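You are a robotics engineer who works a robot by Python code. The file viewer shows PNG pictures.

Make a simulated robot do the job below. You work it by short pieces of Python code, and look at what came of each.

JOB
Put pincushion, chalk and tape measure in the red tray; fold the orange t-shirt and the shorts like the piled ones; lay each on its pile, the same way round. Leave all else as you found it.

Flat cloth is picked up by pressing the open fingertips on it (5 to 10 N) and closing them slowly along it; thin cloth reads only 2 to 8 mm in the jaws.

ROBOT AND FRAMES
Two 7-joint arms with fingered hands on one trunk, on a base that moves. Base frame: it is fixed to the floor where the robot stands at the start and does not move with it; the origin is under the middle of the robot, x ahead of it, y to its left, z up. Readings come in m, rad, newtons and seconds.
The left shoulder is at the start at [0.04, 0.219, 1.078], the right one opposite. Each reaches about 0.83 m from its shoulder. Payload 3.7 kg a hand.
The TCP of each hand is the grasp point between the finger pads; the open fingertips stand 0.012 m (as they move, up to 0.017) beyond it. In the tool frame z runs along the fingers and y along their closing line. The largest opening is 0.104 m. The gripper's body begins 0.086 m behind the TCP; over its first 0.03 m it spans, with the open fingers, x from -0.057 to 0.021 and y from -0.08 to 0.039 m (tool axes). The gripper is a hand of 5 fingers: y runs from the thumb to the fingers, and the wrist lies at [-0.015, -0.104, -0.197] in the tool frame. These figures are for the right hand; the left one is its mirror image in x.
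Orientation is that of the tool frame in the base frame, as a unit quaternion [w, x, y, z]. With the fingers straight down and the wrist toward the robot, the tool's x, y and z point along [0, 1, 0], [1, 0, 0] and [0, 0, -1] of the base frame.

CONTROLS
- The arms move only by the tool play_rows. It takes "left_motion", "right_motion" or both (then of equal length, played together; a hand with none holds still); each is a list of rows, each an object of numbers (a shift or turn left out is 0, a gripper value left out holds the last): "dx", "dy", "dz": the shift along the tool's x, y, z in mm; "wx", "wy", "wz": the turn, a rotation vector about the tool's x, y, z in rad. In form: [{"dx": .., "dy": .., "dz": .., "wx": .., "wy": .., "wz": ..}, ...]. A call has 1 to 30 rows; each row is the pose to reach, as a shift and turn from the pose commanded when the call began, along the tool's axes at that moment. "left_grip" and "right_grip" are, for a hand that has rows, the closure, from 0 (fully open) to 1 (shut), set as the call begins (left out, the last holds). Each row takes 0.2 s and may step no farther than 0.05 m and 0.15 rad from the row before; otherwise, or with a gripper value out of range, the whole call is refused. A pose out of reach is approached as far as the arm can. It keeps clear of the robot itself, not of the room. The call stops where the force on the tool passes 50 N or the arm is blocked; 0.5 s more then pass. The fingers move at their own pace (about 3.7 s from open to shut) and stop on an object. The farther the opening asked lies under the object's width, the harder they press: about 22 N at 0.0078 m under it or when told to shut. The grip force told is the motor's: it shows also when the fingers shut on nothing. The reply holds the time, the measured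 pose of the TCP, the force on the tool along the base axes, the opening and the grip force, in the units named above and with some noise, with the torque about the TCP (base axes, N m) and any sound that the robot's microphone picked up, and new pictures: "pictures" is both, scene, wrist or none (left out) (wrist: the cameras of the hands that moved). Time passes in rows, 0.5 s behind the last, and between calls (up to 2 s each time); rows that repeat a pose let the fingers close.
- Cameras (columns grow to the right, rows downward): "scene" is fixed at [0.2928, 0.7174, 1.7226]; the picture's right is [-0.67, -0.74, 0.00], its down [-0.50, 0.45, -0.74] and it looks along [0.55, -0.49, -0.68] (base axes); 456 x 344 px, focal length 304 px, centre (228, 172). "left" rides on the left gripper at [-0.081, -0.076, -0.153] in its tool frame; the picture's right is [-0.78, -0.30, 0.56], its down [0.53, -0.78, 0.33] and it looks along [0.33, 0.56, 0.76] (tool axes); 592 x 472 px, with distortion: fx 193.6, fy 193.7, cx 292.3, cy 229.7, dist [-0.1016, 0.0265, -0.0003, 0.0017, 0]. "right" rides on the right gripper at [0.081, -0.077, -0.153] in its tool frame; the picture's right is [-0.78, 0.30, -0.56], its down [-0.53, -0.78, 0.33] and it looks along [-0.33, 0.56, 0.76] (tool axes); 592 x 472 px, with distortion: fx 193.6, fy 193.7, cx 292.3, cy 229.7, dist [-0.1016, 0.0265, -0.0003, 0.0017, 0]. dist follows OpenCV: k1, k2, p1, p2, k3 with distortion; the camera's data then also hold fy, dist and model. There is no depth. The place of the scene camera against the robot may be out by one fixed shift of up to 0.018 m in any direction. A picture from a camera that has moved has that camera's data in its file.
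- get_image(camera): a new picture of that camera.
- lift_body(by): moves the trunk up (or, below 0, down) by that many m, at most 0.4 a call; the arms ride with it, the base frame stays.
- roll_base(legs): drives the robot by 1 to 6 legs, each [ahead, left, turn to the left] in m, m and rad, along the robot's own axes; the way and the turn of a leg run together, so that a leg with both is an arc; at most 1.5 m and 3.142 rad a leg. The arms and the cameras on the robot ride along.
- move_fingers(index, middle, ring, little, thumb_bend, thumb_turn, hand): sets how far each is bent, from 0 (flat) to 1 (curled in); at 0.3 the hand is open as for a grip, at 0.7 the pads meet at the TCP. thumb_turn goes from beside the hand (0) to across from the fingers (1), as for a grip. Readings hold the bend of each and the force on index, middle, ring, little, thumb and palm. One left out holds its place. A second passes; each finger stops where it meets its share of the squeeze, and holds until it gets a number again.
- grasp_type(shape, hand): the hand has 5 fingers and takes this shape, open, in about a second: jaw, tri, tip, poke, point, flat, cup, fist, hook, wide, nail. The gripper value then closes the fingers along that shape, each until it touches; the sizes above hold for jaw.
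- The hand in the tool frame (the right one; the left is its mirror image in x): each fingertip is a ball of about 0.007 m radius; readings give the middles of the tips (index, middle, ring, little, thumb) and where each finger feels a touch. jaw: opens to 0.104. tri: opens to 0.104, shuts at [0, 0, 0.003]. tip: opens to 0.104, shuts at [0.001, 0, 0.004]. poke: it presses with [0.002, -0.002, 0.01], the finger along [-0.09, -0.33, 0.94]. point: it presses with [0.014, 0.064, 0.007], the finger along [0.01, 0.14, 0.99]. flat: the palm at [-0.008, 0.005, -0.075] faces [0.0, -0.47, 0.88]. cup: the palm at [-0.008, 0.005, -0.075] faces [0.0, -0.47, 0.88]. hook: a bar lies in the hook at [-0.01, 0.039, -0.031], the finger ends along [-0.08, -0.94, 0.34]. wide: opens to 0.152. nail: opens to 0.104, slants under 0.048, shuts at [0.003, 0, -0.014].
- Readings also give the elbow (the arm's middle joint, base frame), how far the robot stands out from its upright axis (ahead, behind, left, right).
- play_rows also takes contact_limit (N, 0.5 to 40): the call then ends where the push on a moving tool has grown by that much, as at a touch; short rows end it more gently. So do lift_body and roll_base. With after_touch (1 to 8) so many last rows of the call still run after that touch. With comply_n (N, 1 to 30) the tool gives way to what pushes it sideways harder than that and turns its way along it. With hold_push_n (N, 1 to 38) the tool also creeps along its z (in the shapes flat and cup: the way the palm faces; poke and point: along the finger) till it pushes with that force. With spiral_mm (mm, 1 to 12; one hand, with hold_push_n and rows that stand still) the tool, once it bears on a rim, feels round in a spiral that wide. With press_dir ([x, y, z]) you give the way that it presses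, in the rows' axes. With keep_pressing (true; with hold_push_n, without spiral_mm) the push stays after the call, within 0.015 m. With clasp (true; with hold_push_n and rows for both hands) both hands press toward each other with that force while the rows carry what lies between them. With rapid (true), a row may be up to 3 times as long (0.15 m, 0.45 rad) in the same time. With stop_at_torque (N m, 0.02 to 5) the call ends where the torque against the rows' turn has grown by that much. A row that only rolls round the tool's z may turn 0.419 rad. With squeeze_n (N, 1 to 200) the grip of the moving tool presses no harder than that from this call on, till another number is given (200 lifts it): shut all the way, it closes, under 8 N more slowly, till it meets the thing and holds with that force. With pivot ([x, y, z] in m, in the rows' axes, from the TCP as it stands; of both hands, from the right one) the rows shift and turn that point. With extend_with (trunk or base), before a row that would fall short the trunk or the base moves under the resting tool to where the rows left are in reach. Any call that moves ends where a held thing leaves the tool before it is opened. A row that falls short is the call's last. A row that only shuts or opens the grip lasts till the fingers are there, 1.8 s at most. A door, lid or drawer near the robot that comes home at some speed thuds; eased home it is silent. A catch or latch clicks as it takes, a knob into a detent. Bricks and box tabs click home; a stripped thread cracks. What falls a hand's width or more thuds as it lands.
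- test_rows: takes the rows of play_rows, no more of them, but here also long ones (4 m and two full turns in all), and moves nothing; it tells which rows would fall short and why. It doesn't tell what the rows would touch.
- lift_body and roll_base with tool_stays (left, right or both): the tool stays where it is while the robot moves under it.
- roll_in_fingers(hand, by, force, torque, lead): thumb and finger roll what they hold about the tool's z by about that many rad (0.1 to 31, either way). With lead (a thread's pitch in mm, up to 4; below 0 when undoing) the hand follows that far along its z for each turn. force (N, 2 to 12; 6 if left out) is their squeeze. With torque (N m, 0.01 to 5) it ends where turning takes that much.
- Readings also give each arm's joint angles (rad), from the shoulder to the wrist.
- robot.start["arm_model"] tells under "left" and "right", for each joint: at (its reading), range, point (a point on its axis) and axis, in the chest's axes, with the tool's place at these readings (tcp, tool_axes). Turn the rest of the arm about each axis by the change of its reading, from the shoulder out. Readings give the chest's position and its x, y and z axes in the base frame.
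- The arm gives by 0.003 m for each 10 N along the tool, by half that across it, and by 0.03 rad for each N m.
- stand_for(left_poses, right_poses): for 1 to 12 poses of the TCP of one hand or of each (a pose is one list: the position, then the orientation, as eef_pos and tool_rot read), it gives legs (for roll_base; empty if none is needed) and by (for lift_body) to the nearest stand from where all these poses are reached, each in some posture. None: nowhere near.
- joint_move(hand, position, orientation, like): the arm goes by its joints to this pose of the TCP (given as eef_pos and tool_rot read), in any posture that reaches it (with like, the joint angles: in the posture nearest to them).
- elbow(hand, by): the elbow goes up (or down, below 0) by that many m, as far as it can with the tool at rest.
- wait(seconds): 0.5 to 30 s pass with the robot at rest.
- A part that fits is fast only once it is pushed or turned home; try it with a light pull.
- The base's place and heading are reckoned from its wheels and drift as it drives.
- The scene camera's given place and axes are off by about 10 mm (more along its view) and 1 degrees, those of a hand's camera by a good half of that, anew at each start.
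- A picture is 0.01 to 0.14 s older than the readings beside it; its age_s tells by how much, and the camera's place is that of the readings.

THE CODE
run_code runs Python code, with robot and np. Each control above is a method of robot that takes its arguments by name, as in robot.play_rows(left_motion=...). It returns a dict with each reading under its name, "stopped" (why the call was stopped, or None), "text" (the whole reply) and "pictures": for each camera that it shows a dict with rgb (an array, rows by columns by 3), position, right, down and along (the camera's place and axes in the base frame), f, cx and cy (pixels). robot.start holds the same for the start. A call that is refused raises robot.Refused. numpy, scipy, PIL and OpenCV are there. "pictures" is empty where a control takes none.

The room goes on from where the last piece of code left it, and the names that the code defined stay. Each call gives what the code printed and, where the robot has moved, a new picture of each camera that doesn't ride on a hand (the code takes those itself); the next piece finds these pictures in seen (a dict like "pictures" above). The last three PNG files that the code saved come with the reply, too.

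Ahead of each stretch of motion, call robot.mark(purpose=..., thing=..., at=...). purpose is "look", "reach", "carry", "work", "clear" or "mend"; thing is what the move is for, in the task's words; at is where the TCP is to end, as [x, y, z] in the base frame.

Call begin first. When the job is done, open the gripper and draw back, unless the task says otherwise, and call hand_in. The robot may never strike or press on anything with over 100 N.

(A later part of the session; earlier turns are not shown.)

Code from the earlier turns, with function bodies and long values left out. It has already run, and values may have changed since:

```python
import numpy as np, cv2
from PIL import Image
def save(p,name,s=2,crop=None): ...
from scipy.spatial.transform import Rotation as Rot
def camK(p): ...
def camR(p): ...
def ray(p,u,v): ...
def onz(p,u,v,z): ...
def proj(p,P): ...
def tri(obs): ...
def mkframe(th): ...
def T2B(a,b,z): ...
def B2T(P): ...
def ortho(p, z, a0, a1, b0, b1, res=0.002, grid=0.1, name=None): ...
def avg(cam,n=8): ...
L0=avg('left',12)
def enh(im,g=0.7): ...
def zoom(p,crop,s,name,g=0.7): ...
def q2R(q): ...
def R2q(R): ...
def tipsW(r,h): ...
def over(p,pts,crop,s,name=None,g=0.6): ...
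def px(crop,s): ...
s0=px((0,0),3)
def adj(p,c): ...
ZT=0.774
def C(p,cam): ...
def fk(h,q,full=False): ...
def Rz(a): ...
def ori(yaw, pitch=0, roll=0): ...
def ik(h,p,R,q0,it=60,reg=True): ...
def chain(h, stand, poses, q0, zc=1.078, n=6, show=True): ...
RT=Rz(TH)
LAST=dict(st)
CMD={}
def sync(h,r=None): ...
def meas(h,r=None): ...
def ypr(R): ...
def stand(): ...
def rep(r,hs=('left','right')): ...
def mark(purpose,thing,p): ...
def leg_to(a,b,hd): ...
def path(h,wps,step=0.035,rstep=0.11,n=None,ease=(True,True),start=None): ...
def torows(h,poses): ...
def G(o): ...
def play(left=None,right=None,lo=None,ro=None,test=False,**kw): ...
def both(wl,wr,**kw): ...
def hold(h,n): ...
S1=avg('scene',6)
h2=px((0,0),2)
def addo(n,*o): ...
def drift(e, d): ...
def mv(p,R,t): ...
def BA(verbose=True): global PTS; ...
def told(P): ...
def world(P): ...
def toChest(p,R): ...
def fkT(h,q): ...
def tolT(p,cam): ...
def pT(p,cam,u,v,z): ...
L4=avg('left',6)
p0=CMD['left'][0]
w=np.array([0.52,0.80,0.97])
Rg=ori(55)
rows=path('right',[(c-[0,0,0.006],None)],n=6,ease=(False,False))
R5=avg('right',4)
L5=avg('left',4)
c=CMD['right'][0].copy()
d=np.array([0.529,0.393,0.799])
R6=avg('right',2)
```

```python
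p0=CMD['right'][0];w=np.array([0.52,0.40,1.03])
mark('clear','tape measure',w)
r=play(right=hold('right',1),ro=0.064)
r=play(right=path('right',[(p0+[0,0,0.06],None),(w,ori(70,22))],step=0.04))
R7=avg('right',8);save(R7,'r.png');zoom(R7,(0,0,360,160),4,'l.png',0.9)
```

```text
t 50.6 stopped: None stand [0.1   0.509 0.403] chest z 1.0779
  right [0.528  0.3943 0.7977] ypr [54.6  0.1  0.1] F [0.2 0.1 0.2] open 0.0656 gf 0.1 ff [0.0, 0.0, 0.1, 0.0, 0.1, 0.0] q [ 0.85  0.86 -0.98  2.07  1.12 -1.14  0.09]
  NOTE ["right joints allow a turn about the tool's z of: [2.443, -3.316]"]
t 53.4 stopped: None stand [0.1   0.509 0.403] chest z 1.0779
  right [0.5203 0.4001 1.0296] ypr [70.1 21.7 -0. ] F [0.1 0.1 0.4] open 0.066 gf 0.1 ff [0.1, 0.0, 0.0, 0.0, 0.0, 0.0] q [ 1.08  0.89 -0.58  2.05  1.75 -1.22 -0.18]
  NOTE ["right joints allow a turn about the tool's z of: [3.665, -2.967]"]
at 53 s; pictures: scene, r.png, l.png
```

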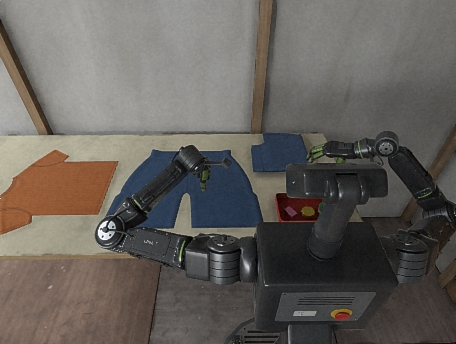

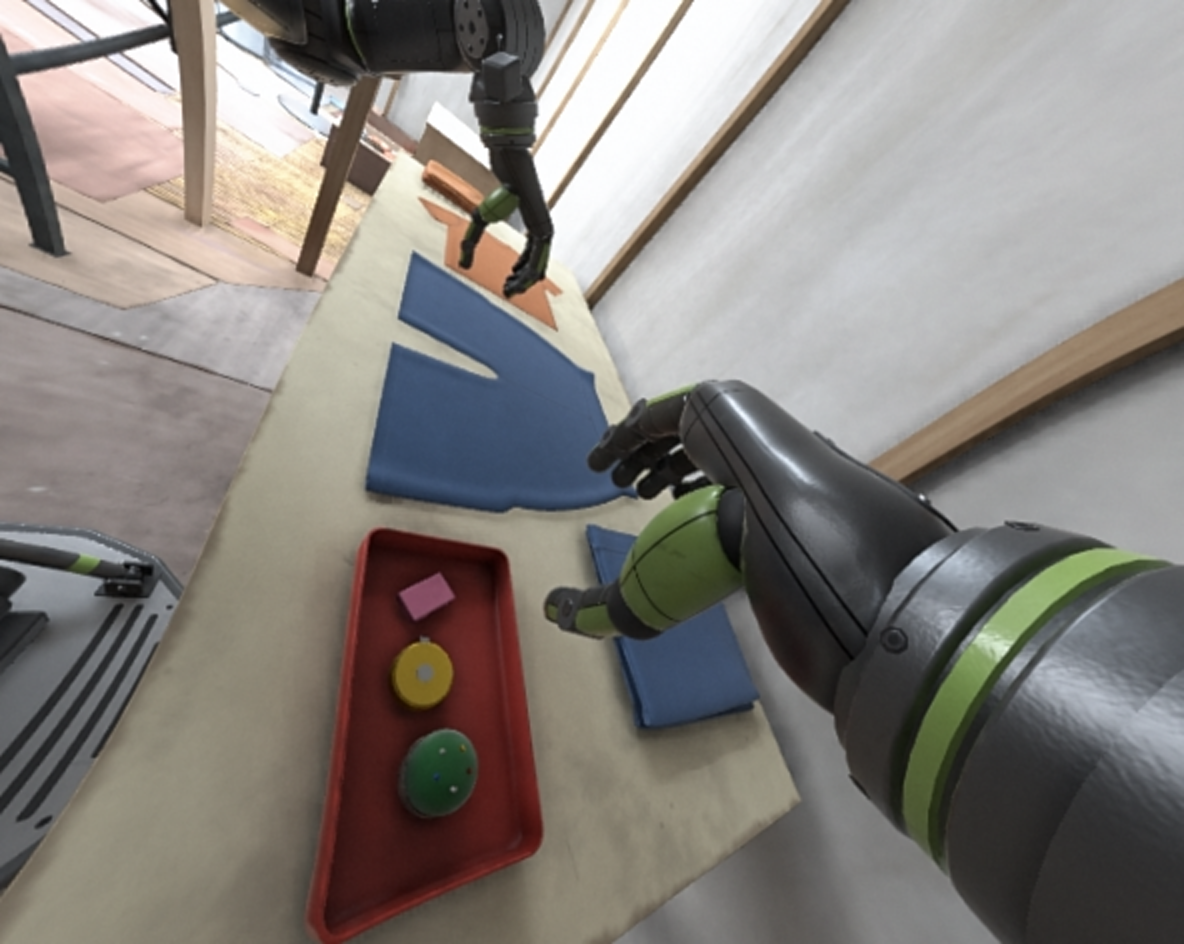

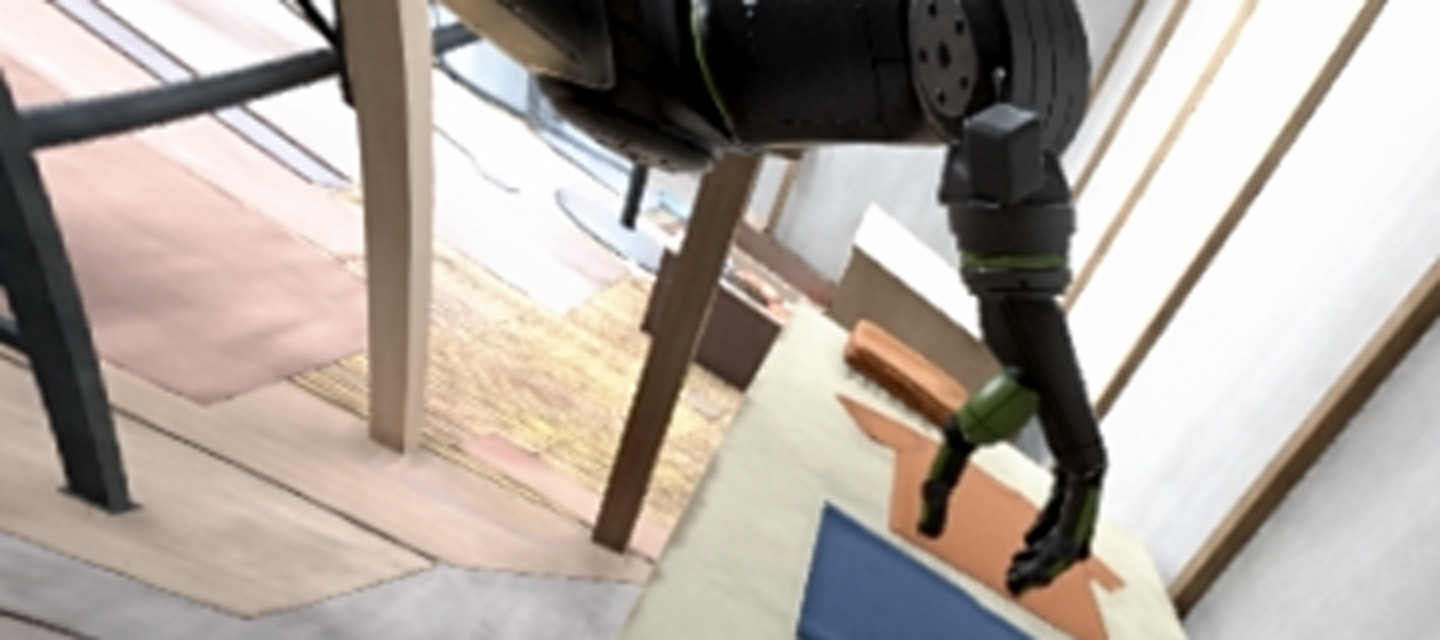

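```python
z4=px((0,0),4)
for n,uv in dict(black=(105,505),post1=(398,450),post2=(610,548)).items(): print(n,pT(R7,'right',*z4(*uv),0).round(3))
# lines of the legs: assume they stay in planes of constant b
def onb(p,u,v,b):
    o,w=ray(p,u,v);o=B2T(o);w=B2T(w);return o+w*(b-o[1])/w[1]
P7=C(R7,'right')
for n,b,uvs in (('black',1.75,[(105,505),(60,350),(0,130),(330,60),(470,35)]),('post1',2.4,[(398,450),(395,200),(385,0)]),('post2',2.2,[(610,548),(730,160)])):
    print(n,[onb(P7,*z4(*uv),b).round(2) for uv in uvs])
ortho(P7,0.0,-1.0,0.6,0.4,3.4,res=0.0022,grid=0.2,name='l.png')
zoom(L0,(0,180,300,472),4,'s.png',0.8)
print(LAST['stands out'])
```

```text
black [-0.355  1.729  0.   ]
post1 [-0.241  2.243  0.   ]
post2 [0.143 2.257 0.   ]
black [array([-0.37,  1.75, -0.02]), array([-0.37,  1.75,  0.2 ]), array([-0.35,  1.75,  0.43]), array([-0.14,  1.75,  0.71]), array([-0.04,  1.75,  0.83])]
post1 [array([-0.29,  2.4 , -0.09]), array([-0.31,  2.4 ,  0.38]), array([-0.32,  2.4 ,  0.64])]
post2 [array([0.15, 2.2 , 0.03]), array([0.15, 2.2 , 0.83])]
[0.48, 0.39, 0.59, 0.54]
at 53 s; pictures: l.png, s.png
```

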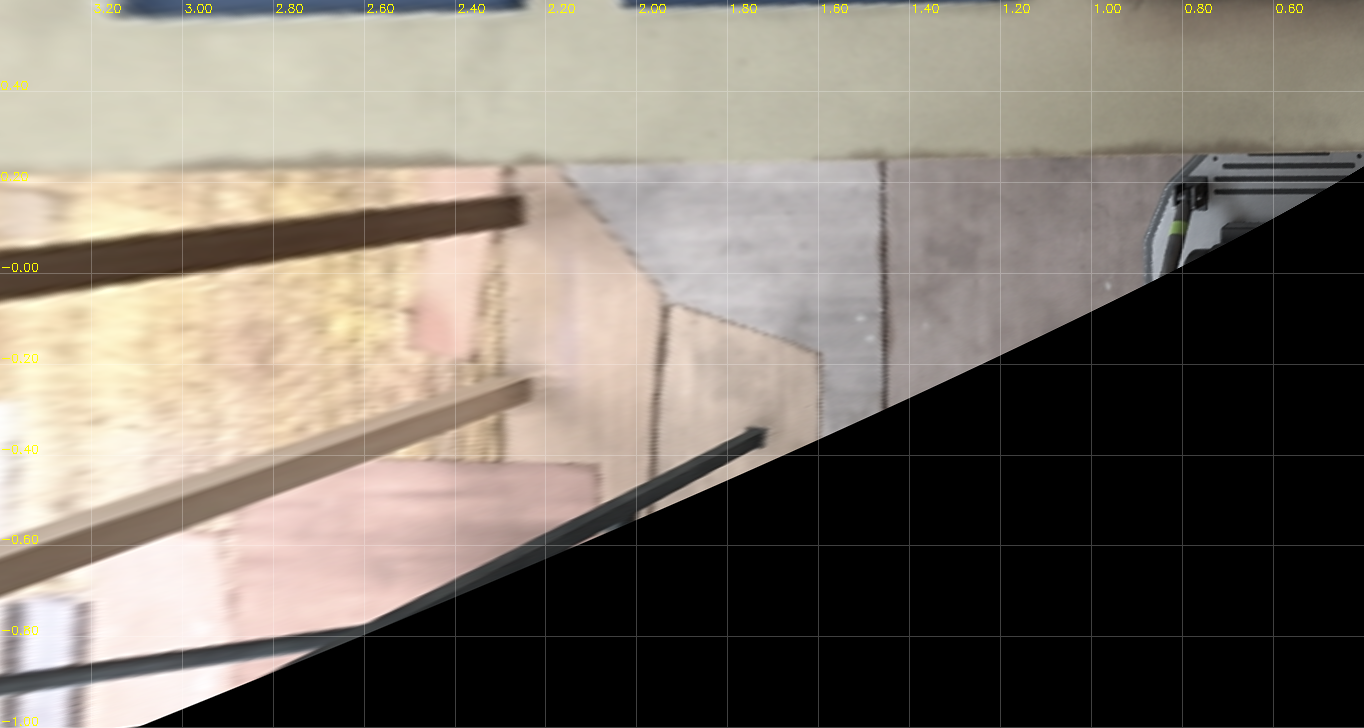

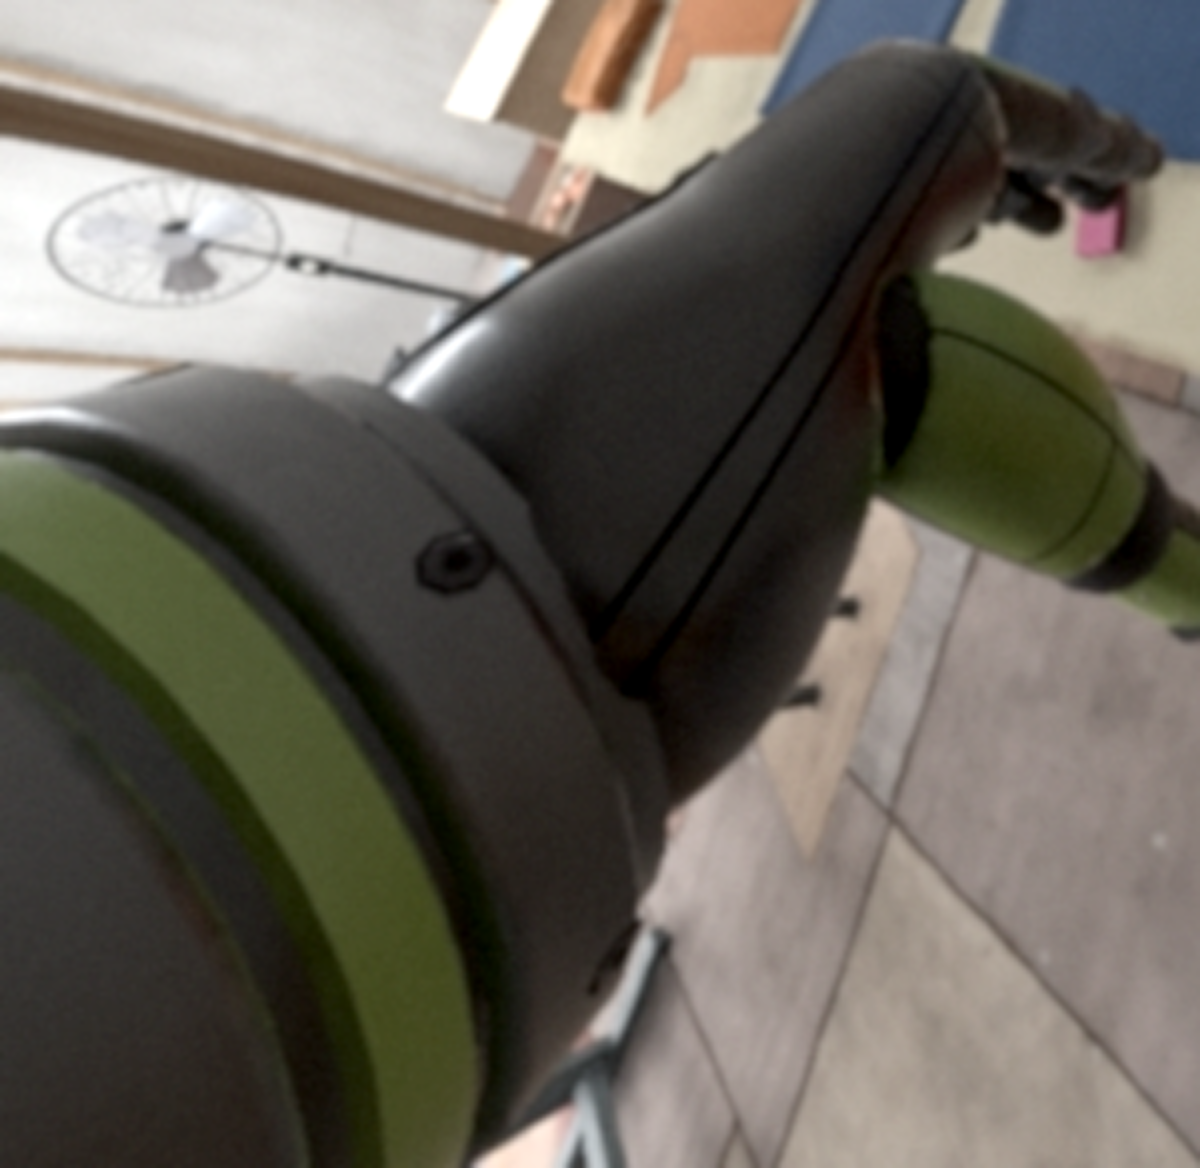

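```python
PS=C(S1,'scene');b0=world([0.1,0.509,0])[1]
def sym(uv1,uv2):
    def f(z): return (B2T(onz(PS,*s0(*uv1),z))+B2T(onz(PS,*s0(*uv2),z)))[1]/2-b0
    from scipy.optimize import brentq
    z=brentq(f,0.2,1.6);return B2T(onz(PS,*s0(*uv1),z)).round(3),B2T(onz(PS,*s0(*uv2),z)).round(3)
print('front top',sym((775,668),(1115,668)));print('back top',sym((788,857),(1197,850)));print('back bottom',sym((768,990),(1090,985)));print('link',sym((865,975),(1000,975)))
print('head',sym((862,495),(1163,503)))
save(L4,'l.png',2)
print(robot.stand_for(left_poses=[list(map(float,RT@np.array([1.0,0.45,0.82])))+list(map(float,R2q(RT@ori(0))))]))
```

```text
front top (array([0.191, 0.644, 1.151]), array([0.189, 0.369, 1.151]))
back top (array([0.033, 0.648, 1.145]), array([0.036, 0.366, 1.145]))
back bottom (array([0.035, 0.646, 0.907]), array([0.036, 0.367, 0.907]))
link (array([0.039, 0.564, 0.925]), array([0.038, 0.449, 0.925]))
head (array([0.175, 0.603, 1.349]), array([0.166, 0.411, 1.349]))
{'stopped': None, 'text': 'legs: [[0.225, -0.15, 0.0], [0.0, 0.0, -0.262]]\nby: 0.0', 'legs': [[0.225, -0.15, 0.0], [0.0, 0.0, -0.262]], 'by': 0.0, 'pictures': {}}
at 53 s; pictures: scene, l.png
```

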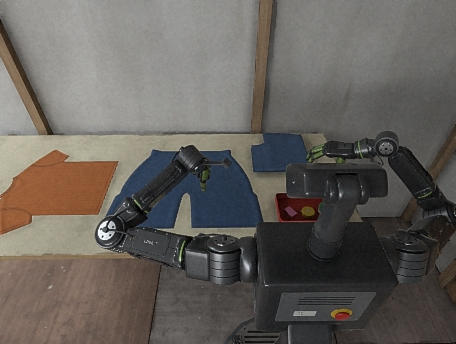

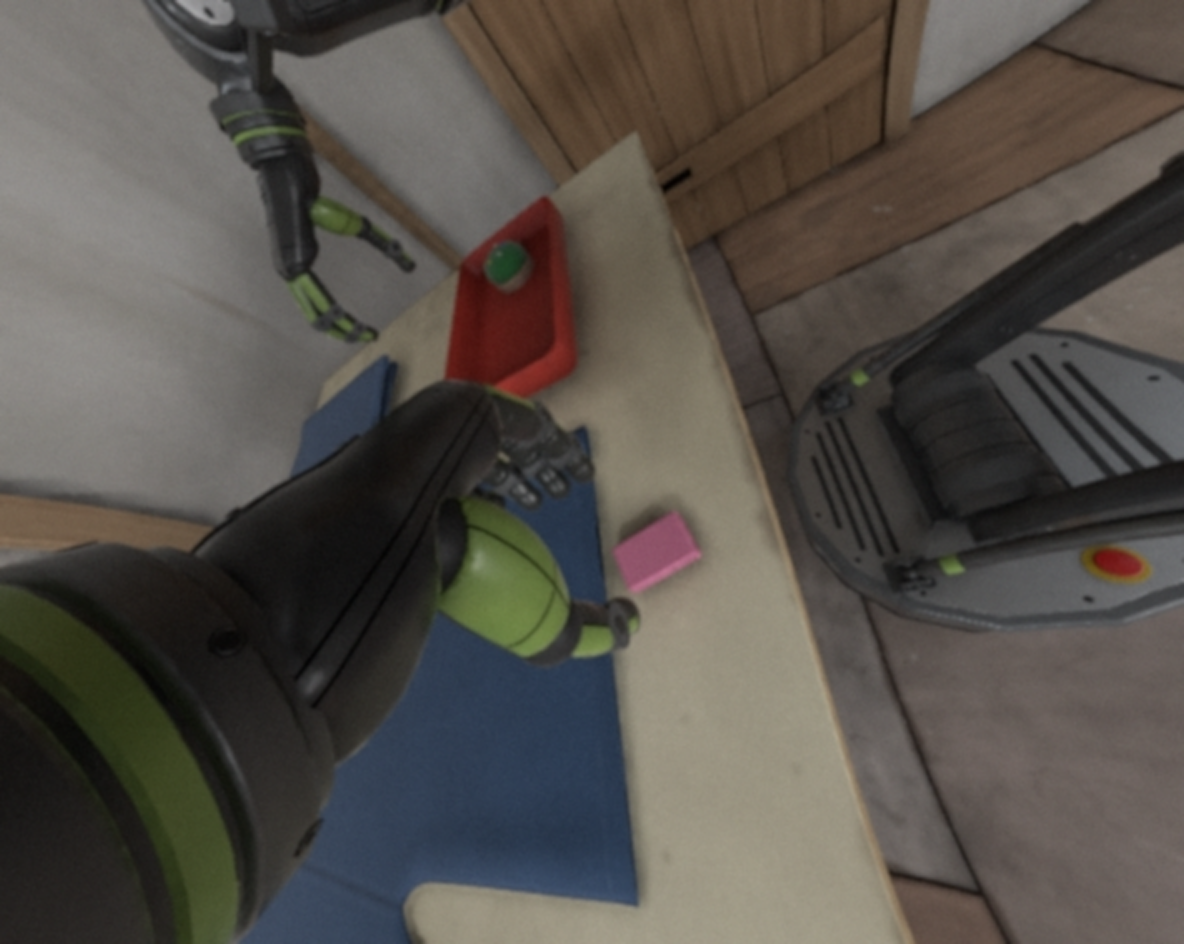

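```python
lg=leg_to(0.15,1.47,0.8);print(lg)
mark('reach','orange t-shirt',(0.57,1.76,0.97))
r=rep(robot.roll_base(legs=[lg]));sync('left');sync('right');st2=dict(LAST)
S8=avg('scene',6);L8=avg('left',8);R8=avg('right',8)
save(S8,'s.png',3);save(L8,'l.png');save(R8,'r.png')
```

```text
[0.05985968951624252, 0.960686010330172, 0.0069243481783361855]
t 58.9 stopped: None stand [0.146 1.477 0.632] chest z 1.0778
  left [0.5597 1.771  0.9695] ypr [-4.5  0.3  0. ] F [0.2 0.1 0. ] open 0.0448 gf 0.1 ff [0.0, 0.0, 0.0, 0.0, 0.0, 0.1] q [ 1.06  1.25 -0.63  2.24  1.26 -1.56  0.76]
  right [0.5656 1.3707 1.0292] ypr [70.2 21.7  0.1] F [-0.1  0.1  1. ] open 0.066 gf 0.0 ff [0.1, 0.0, 0.1, 0.0, 0.1, 0.0] q [ 1.08  0.89 -0.58  2.05  1.75 -1.22 -0.18]
at 59 s; pictures: scene, s.png, l.png, r.png
```

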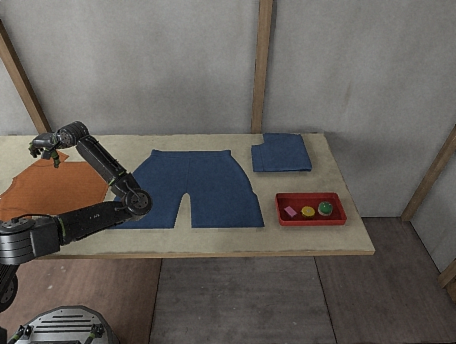

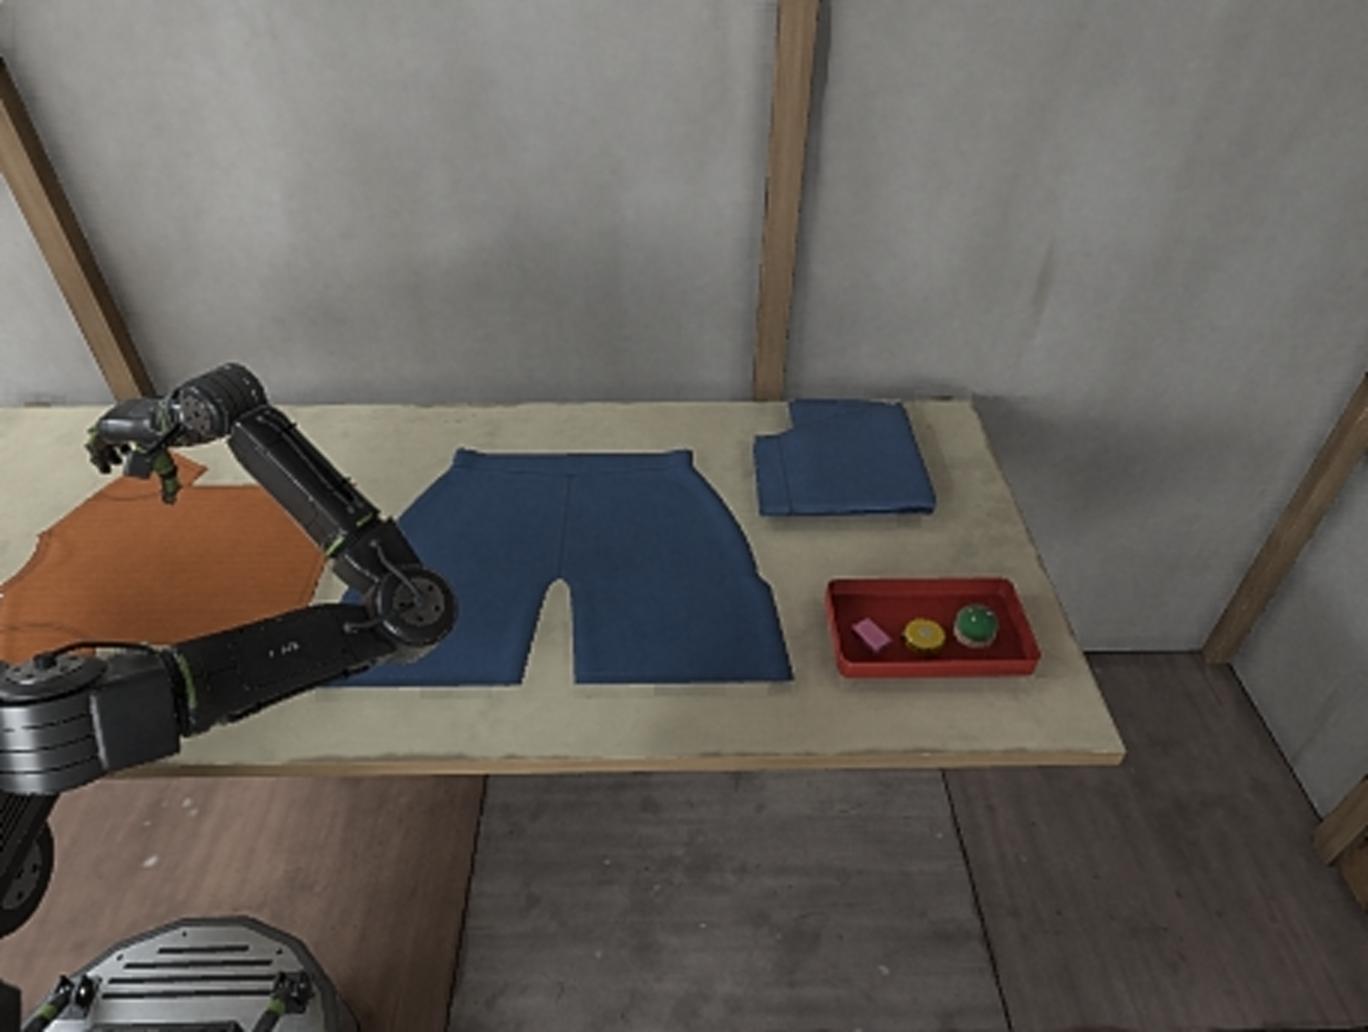

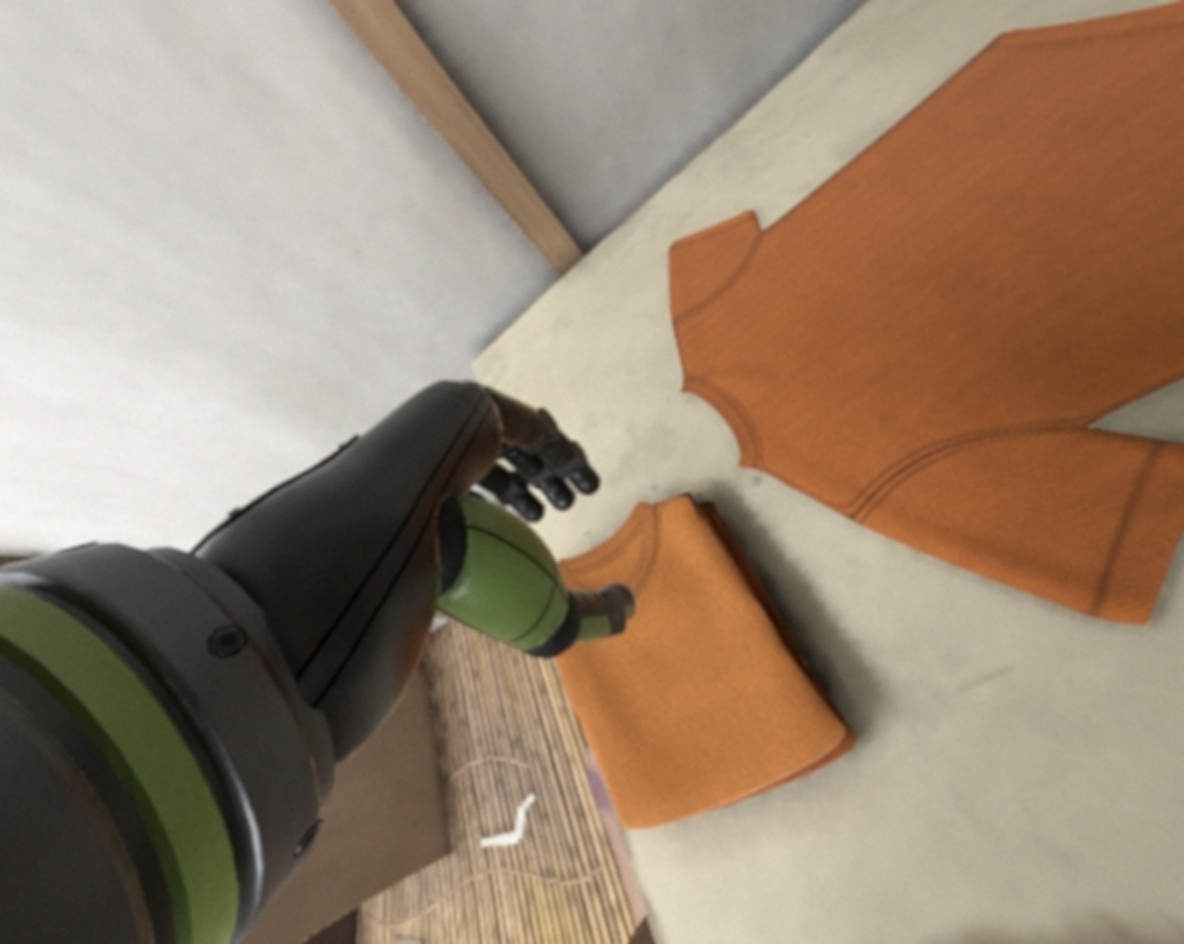

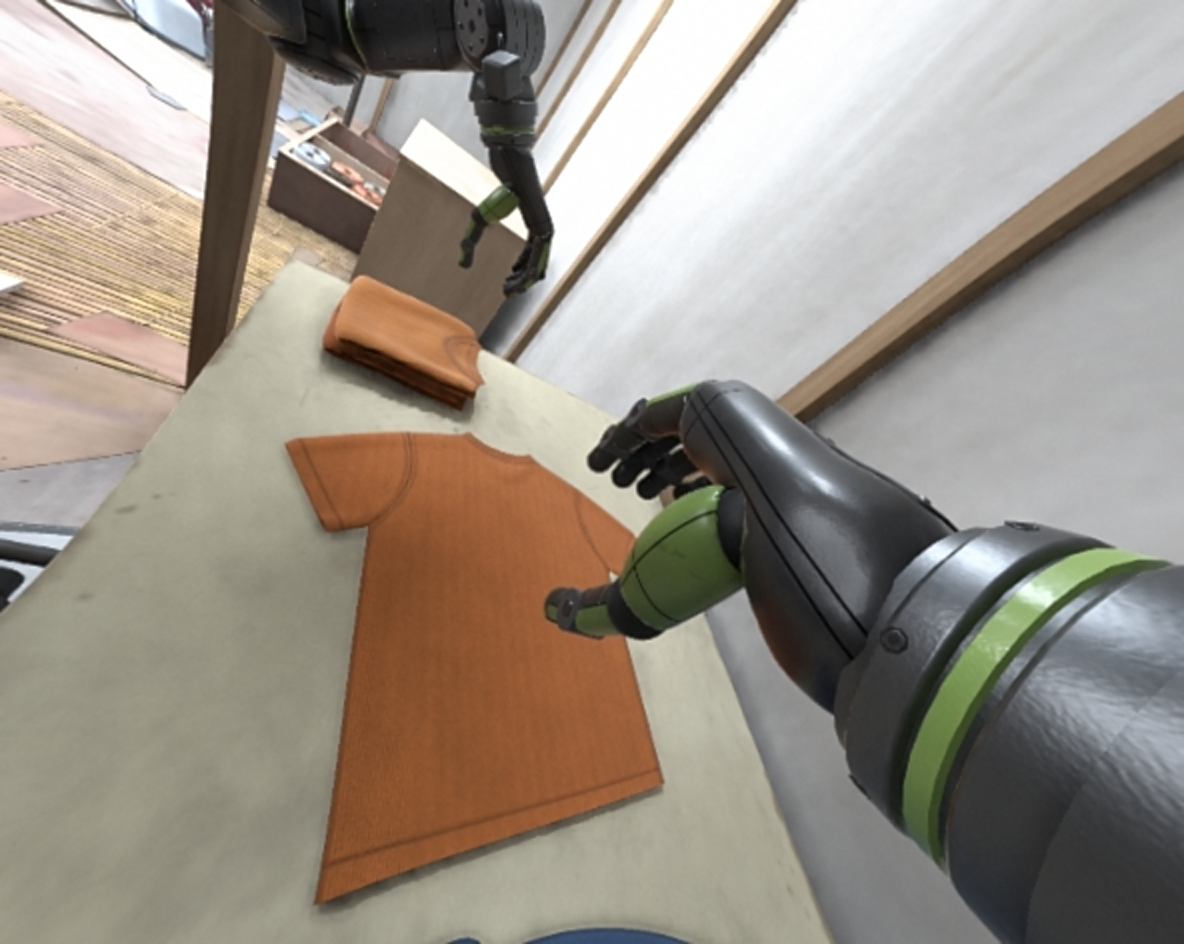

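```python
zoom(L8,(260,220,460,430),5.5,'l.png',1.0)
zoom(R8,(140,120,280,240),9,'r.png',0.8)
a=ortho(C(L8,'left'),ZT+0.003,0.33,1.0,1.2,2.05,res=0.001,grid=0.05);b=ortho(C(R8,'right'),ZT+0.003,0.33,1.0,1.2,2.05,res=0.001,grid=0.05)
Image.fromarray(np.hstack([a,b])).save('s.png')
```

```text
at 59 s; pictures: l.png, r.png, s.png
```

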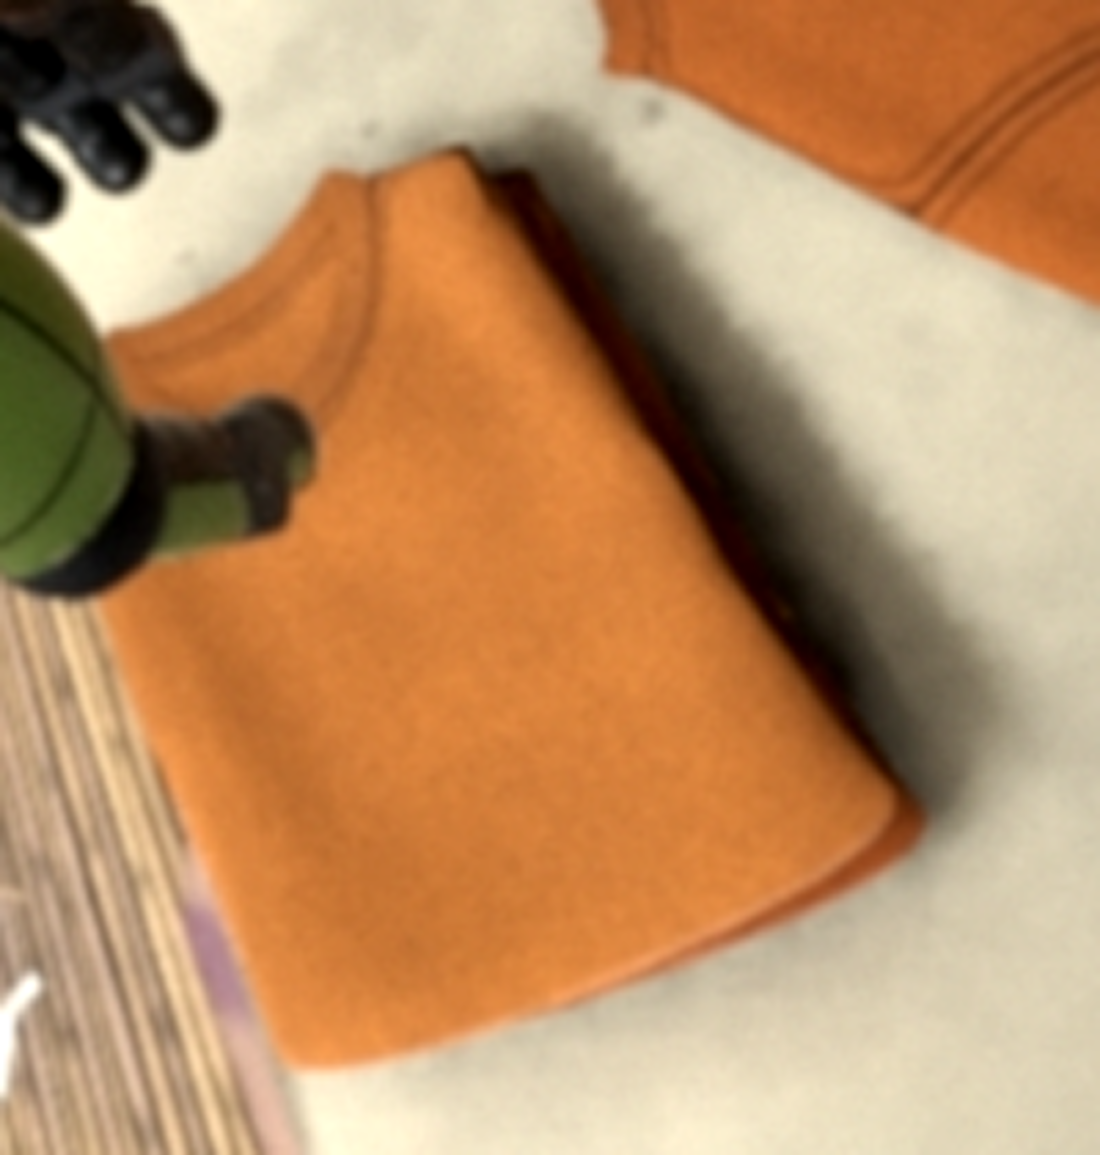

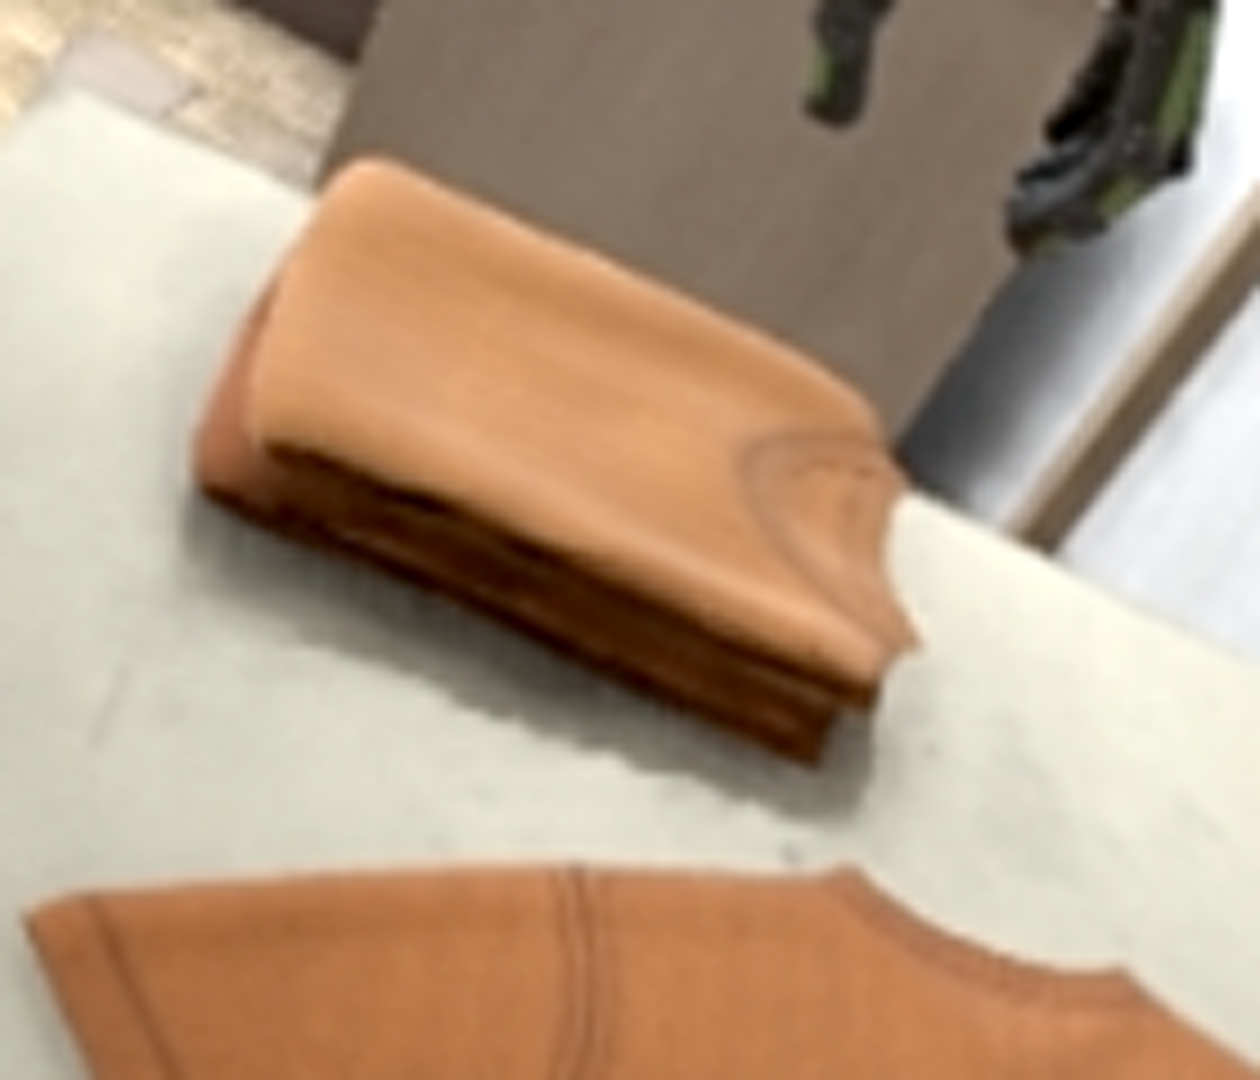

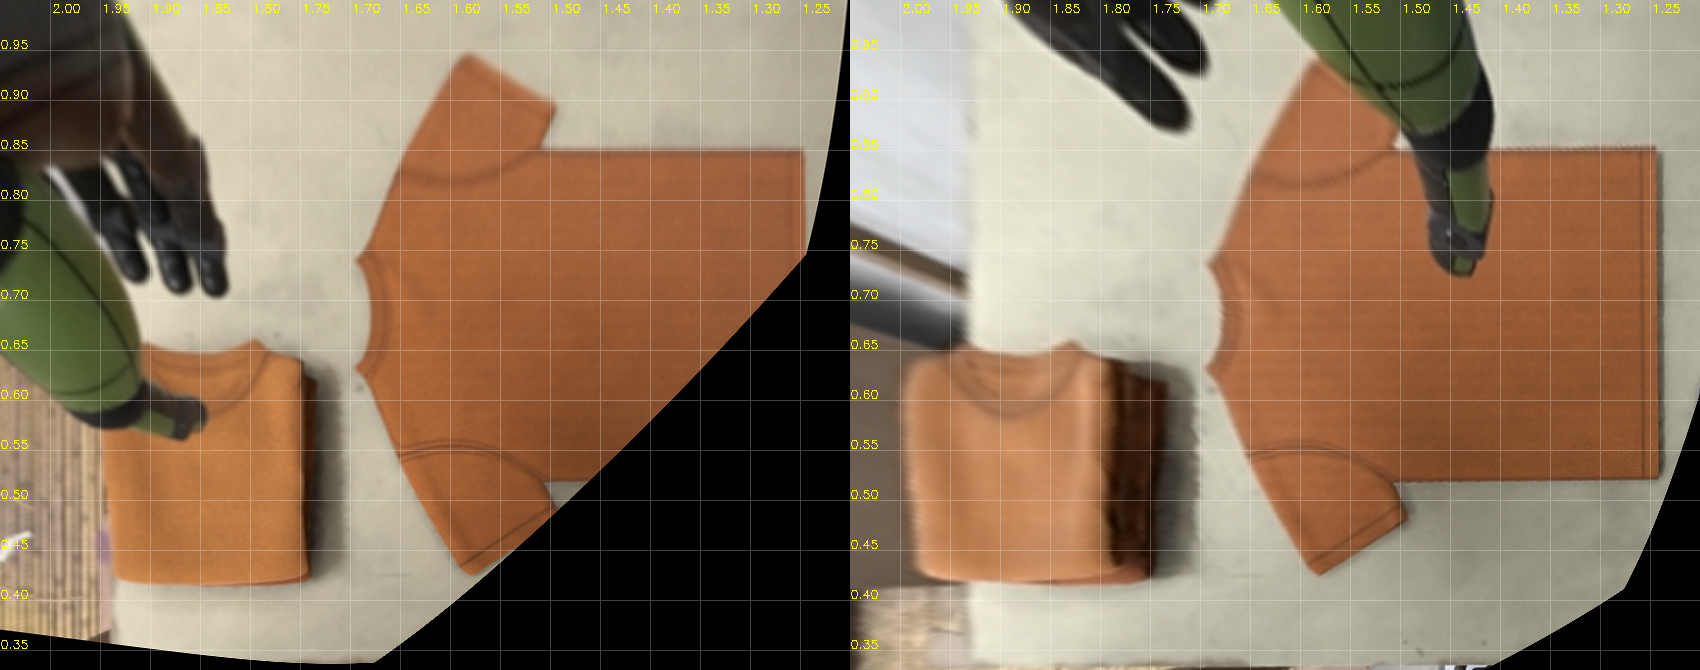

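```python
PL,PR=C(L8,'left'),C(R8,'right');la=px((260,220),5.5);ra=px((140,120),9)
def tT(o): X,e=tri(o);return B2T(X).round(4),e
for n,(u1,u2) in dict(collarR=(la(327,173),ra(920,648)),shoulderR=(la(460,150),ra(876,683)),foldR=(la(895,800),ra(250,425)),foldL=(la(295,1066),ra(370,158)),lowfold=(la(925,825),ra(195,465)),lowfar=(la(530,175),ra(818,768)),
  fl_collarN=(la(606,70),ra(850,866)),fl_collarF=(h2(683,391),ra(1125,968)),fl_seamN=(la(915,213),ra(578,865)),fl_tipN=(h2(1146,624),ra(24,914)),fl_pitN=(h2(1088,427),h2(367,527)),fl_hemF=(h2(1001,34),h2(663,783))).items():
    print(n,tT([(PL,)+u1,(PR,)+u2]))
print('hemN',pT(R8,'right',*h2(316,903),0.779))
a=ortho(PL,0.812,0.38,0.70,1.68,2.0,res=0.0005,grid=0.02);b=ortho(PR,0.812,0.38,0.70,1.68,2.0,res=0.0005,grid=0.02)
Image.fromarray(np.hstack([a,b])).save('s.png')
gl=np.array([0.459,1.572,0.80]);gr=np.array([0.545,1.266,0.80])
wl=[(gl+[0.01,0.02,0.06],ori(-15)),(gl,ori(-15))];wr=[(gr+[0,0.005,0.06],ori(40,2)),(gr,ori(40))]
play(**both(wl,wr),test=True)
chain('left',stand(),wl+[((0.58,1.572,0.89),ori(-10,-10)),((0.71,1.572,0.81),ori(-10,-25))],LAST['left_joint angles'])
chain('right',stand(),wr+[((0.6,1.28,0.84),ori(40,-10)),((0.64,1.28,0.81),Rot.from_rotvec([0,0.6,0]).as_matrix()@ori(40))],LAST['right_joint angles']);
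```

```text
collarR (array([0.6455, 1.7879, 0.8032]), [0.0015, 0.0015])
shoulderR (array([0.6221, 1.7446, 0.8119]), [0.0004, 0.0004])
foldR (array([0.432 , 1.7392, 0.8123]), [0.0022, 0.0022])
foldL (array([0.4292, 1.9064, 0.8148]), [0.0004, 0.0004])
lowfold (array([0.4227, 1.7388, 0.7928]), [0.0021, 0.0021])
lowfar (array([0.6174, 1.7341, 0.7776]), [0.0006, 0.0006])
fl_collarN (array([0.6314, 1.6945, 0.7768]), [0.0012, 0.0012])
fl_collarF (array([0.7383, 1.6937, 0.7767]), [0.0011, 0.0011])
fl_seamN (array([0.5442, 1.6515, 0.7795]), [0.0002, 0.0002])
fl_tipN (array([0.4251, 1.5795, 0.7801]), [0.0003, 0.0003])
fl_pitN (array([0.5171, 1.5064, 0.7766]), [0.0005, 0.0005])
fl_hemF (array([0.8526, 1.2453, 0.7755]), [0.0004, 0.0004])
hemN [0.52152601 1.2428536  0.779     ]
TEST left hand would fall short: row 5, 6, 7, 8, 9, 10, 11 (row 5: joint 4 at its end (1 is at the shoulder); short by 0.006 m and 0.0 rad; the last pose is in reach with the trunk moved by 0.05 m; with extend_with the robot looks for a place from which the rows are in reach)
left fingertips at the last pose, as now bent (base frame): [[1.404, 0.833, 0.796], [1.419, 0.842, 0.796], [1.433, 0.851, 0.8], [1.447, 0.858, 0.812], [1.376, 0.887, 0.797]]
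right fingertips at the last pose, as now bent (base frame): [[1.291, 0.581, 0.796], [1.291, 0.564, 0.796], [1.29, 0.548, 0.8], [1.291, 0.531, 0.812], [1.212, 0.577, 0.797]]
l [0.469 1.592 0.86 ] err 0.062 q [ 0.97  0.77 -1.06  2.49  0.75 -1.79  1.22] marg 0.02 elbow [0.38 1.91 0.95]
l [0.459 1.572 0.8  ] err 0.041 q [ 0.83  0.73 -1.25  2.49  0.45 -1.73  1.24] marg 0.02 elbow [0.37 1.89 0.91]
l [0.58  1.572 0.89 ] err 0.000 q [ 1.17  0.56 -1.01  2.07  0.96 -1.81  1.03] marg 0.20 elbow [0.44 1.85 0.98]
l [0.71  1.572 0.81 ] err 0.000 q [ 1.22  0.28 -1.08  1.16  0.99 -1.6   0.55] marg 0.41 elbow [0.48 1.77 0.98]
r [0.545 1.271 0.86 ] err 0.000 q [ 0.74  1.22 -0.73  2.28  1.23 -1.11  0.27] marg 0.23 elbow [0.28 0.97 1.  ]
r [0.545 1.266 0.8  ] err 0.000 q [ 0.63  1.19 -0.8   2.23  1.11 -1.02  0.24] marg 0.29 elbow [0.28 0.97 0.98]
r [0.6  1.28 0.84] err 0.000 q [ 0.94  0.91 -0.85  1.97  1.21 -1.42  0.18] marg 0.55 elbow [0.37 1.02 0.97]
r [0.64 1.28 0.81] err 0.000 q [ 1.08  0.64 -0.91  1.28  1.47 -1.64 -0.05] marg 0.37 elbow [0.43 1.09 0.96]
at 59 s; pictures: scene, s.png
```

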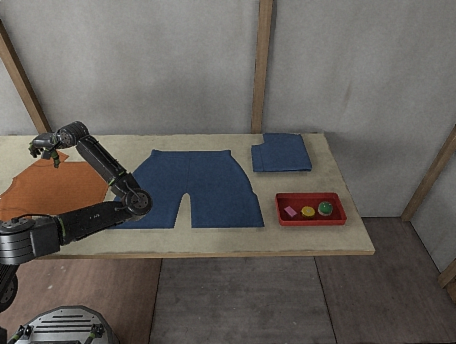

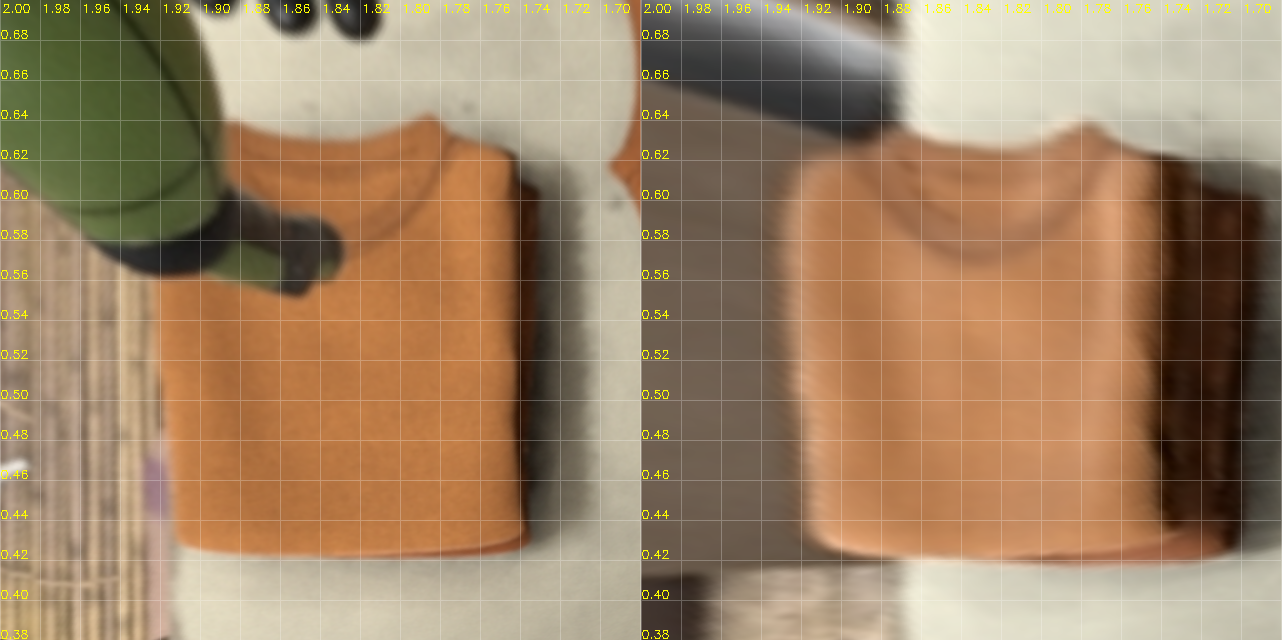

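```python
gl=np.array([0.460,1.566,0.799]);gr=np.array([0.546,1.266,0.799]);Rl=ori(-25);Rr=ori(40)
mark('reach','orange t-shirt',gl)
r=rep(robot.lift_body(by=0.08,tool_stays='both'));sync('left');sync('right')
wl=[(gl+[0.02,0.03,0.06],Rl),(gl,Rl)];wr=[(gr+[0,0.01,0.06],ori(42,3)),(gr,Rr)]
m=both(wl,wr);t=play(**m,test=True)
if 'short' not in t['text']:
    r=play(**m,lo=0.036,ro=0.036)
    L9=avg('left',4);R9=avg('right',4);save(L9,'l.png');save(R9,'r.png')
```

```text
t 60.7 stopped: None stand [0.146 1.477 0.632] chest z 1.1583
  left [0.5597 1.7711 0.9689] ypr [-4.5  0.1 -0. ] F [ 0.1  0.1 -0.1] open 0.0448 gf 0.0 ff [0.0, 0.1, 0.1, 0.0, 0.1, 0.0] q [ 0.83  1.33 -0.72  2.29  1.06 -1.31  0.82]
  right [0.5653 1.3705 1.0289] ypr [70.2 21.8  0.2] F [-0.  -0.4  0.6] open 0.066 gf 0.1 ff [0.0, 0.0, 0.1, 0.0, 0.0, 0.1] q [ 0.85  0.94 -0.61  2.1   1.67 -1.07 -0.31]
TEST every row is in reach
left fingertips at the last pose, as now bent (base frame): [[1.396, 0.826, 0.796], [1.412, 0.832, 0.796], [1.428, 0.839, 0.8], [1.442, 0.843, 0.812], [1.378, 0.884, 0.796]]
right fingertips at the last pose, as now bent (base frame): [[1.292, 0.579, 0.796], [1.292, 0.562, 0.796], [1.291, 0.546, 0.8], [1.292, 0.53, 0.812], [1.213, 0.576, 0.797]]
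t 63.9 stopped: None stand [0.146 1.477 0.632] chest z 1.1584
  left [0.4607 1.5658 0.8   ] ypr [-24.7   0.    0.1] F [ 0.1 -0.1  0.1] open 0.0352 gf 0.0 ff [0.1, 0.0, 0.0, 0.0, 0.0, 0.1] q [ 0.52  0.78 -1.2   2.41  0.24 -1.4   0.96]
  right [0.5464 1.2656 0.7996] ypr [40.1  0.3 -0.2] F [0.2 0.1 0.4] open 0.0368 gf 0.0 ff [0.0, 0.1, 0.0, 0.1, 0.1, 0.0] q [ 0.42  1.1  -0.8   2.11  0.92 -0.88  0.18]
  NOTE ["left joints allow a turn about the tool's z of: [4.538, -0.698]", "right joints allow a turn about the tool's z of: [1.396, -3.491]"]
at 64 s; pictures: scene, l.png, r.png
```

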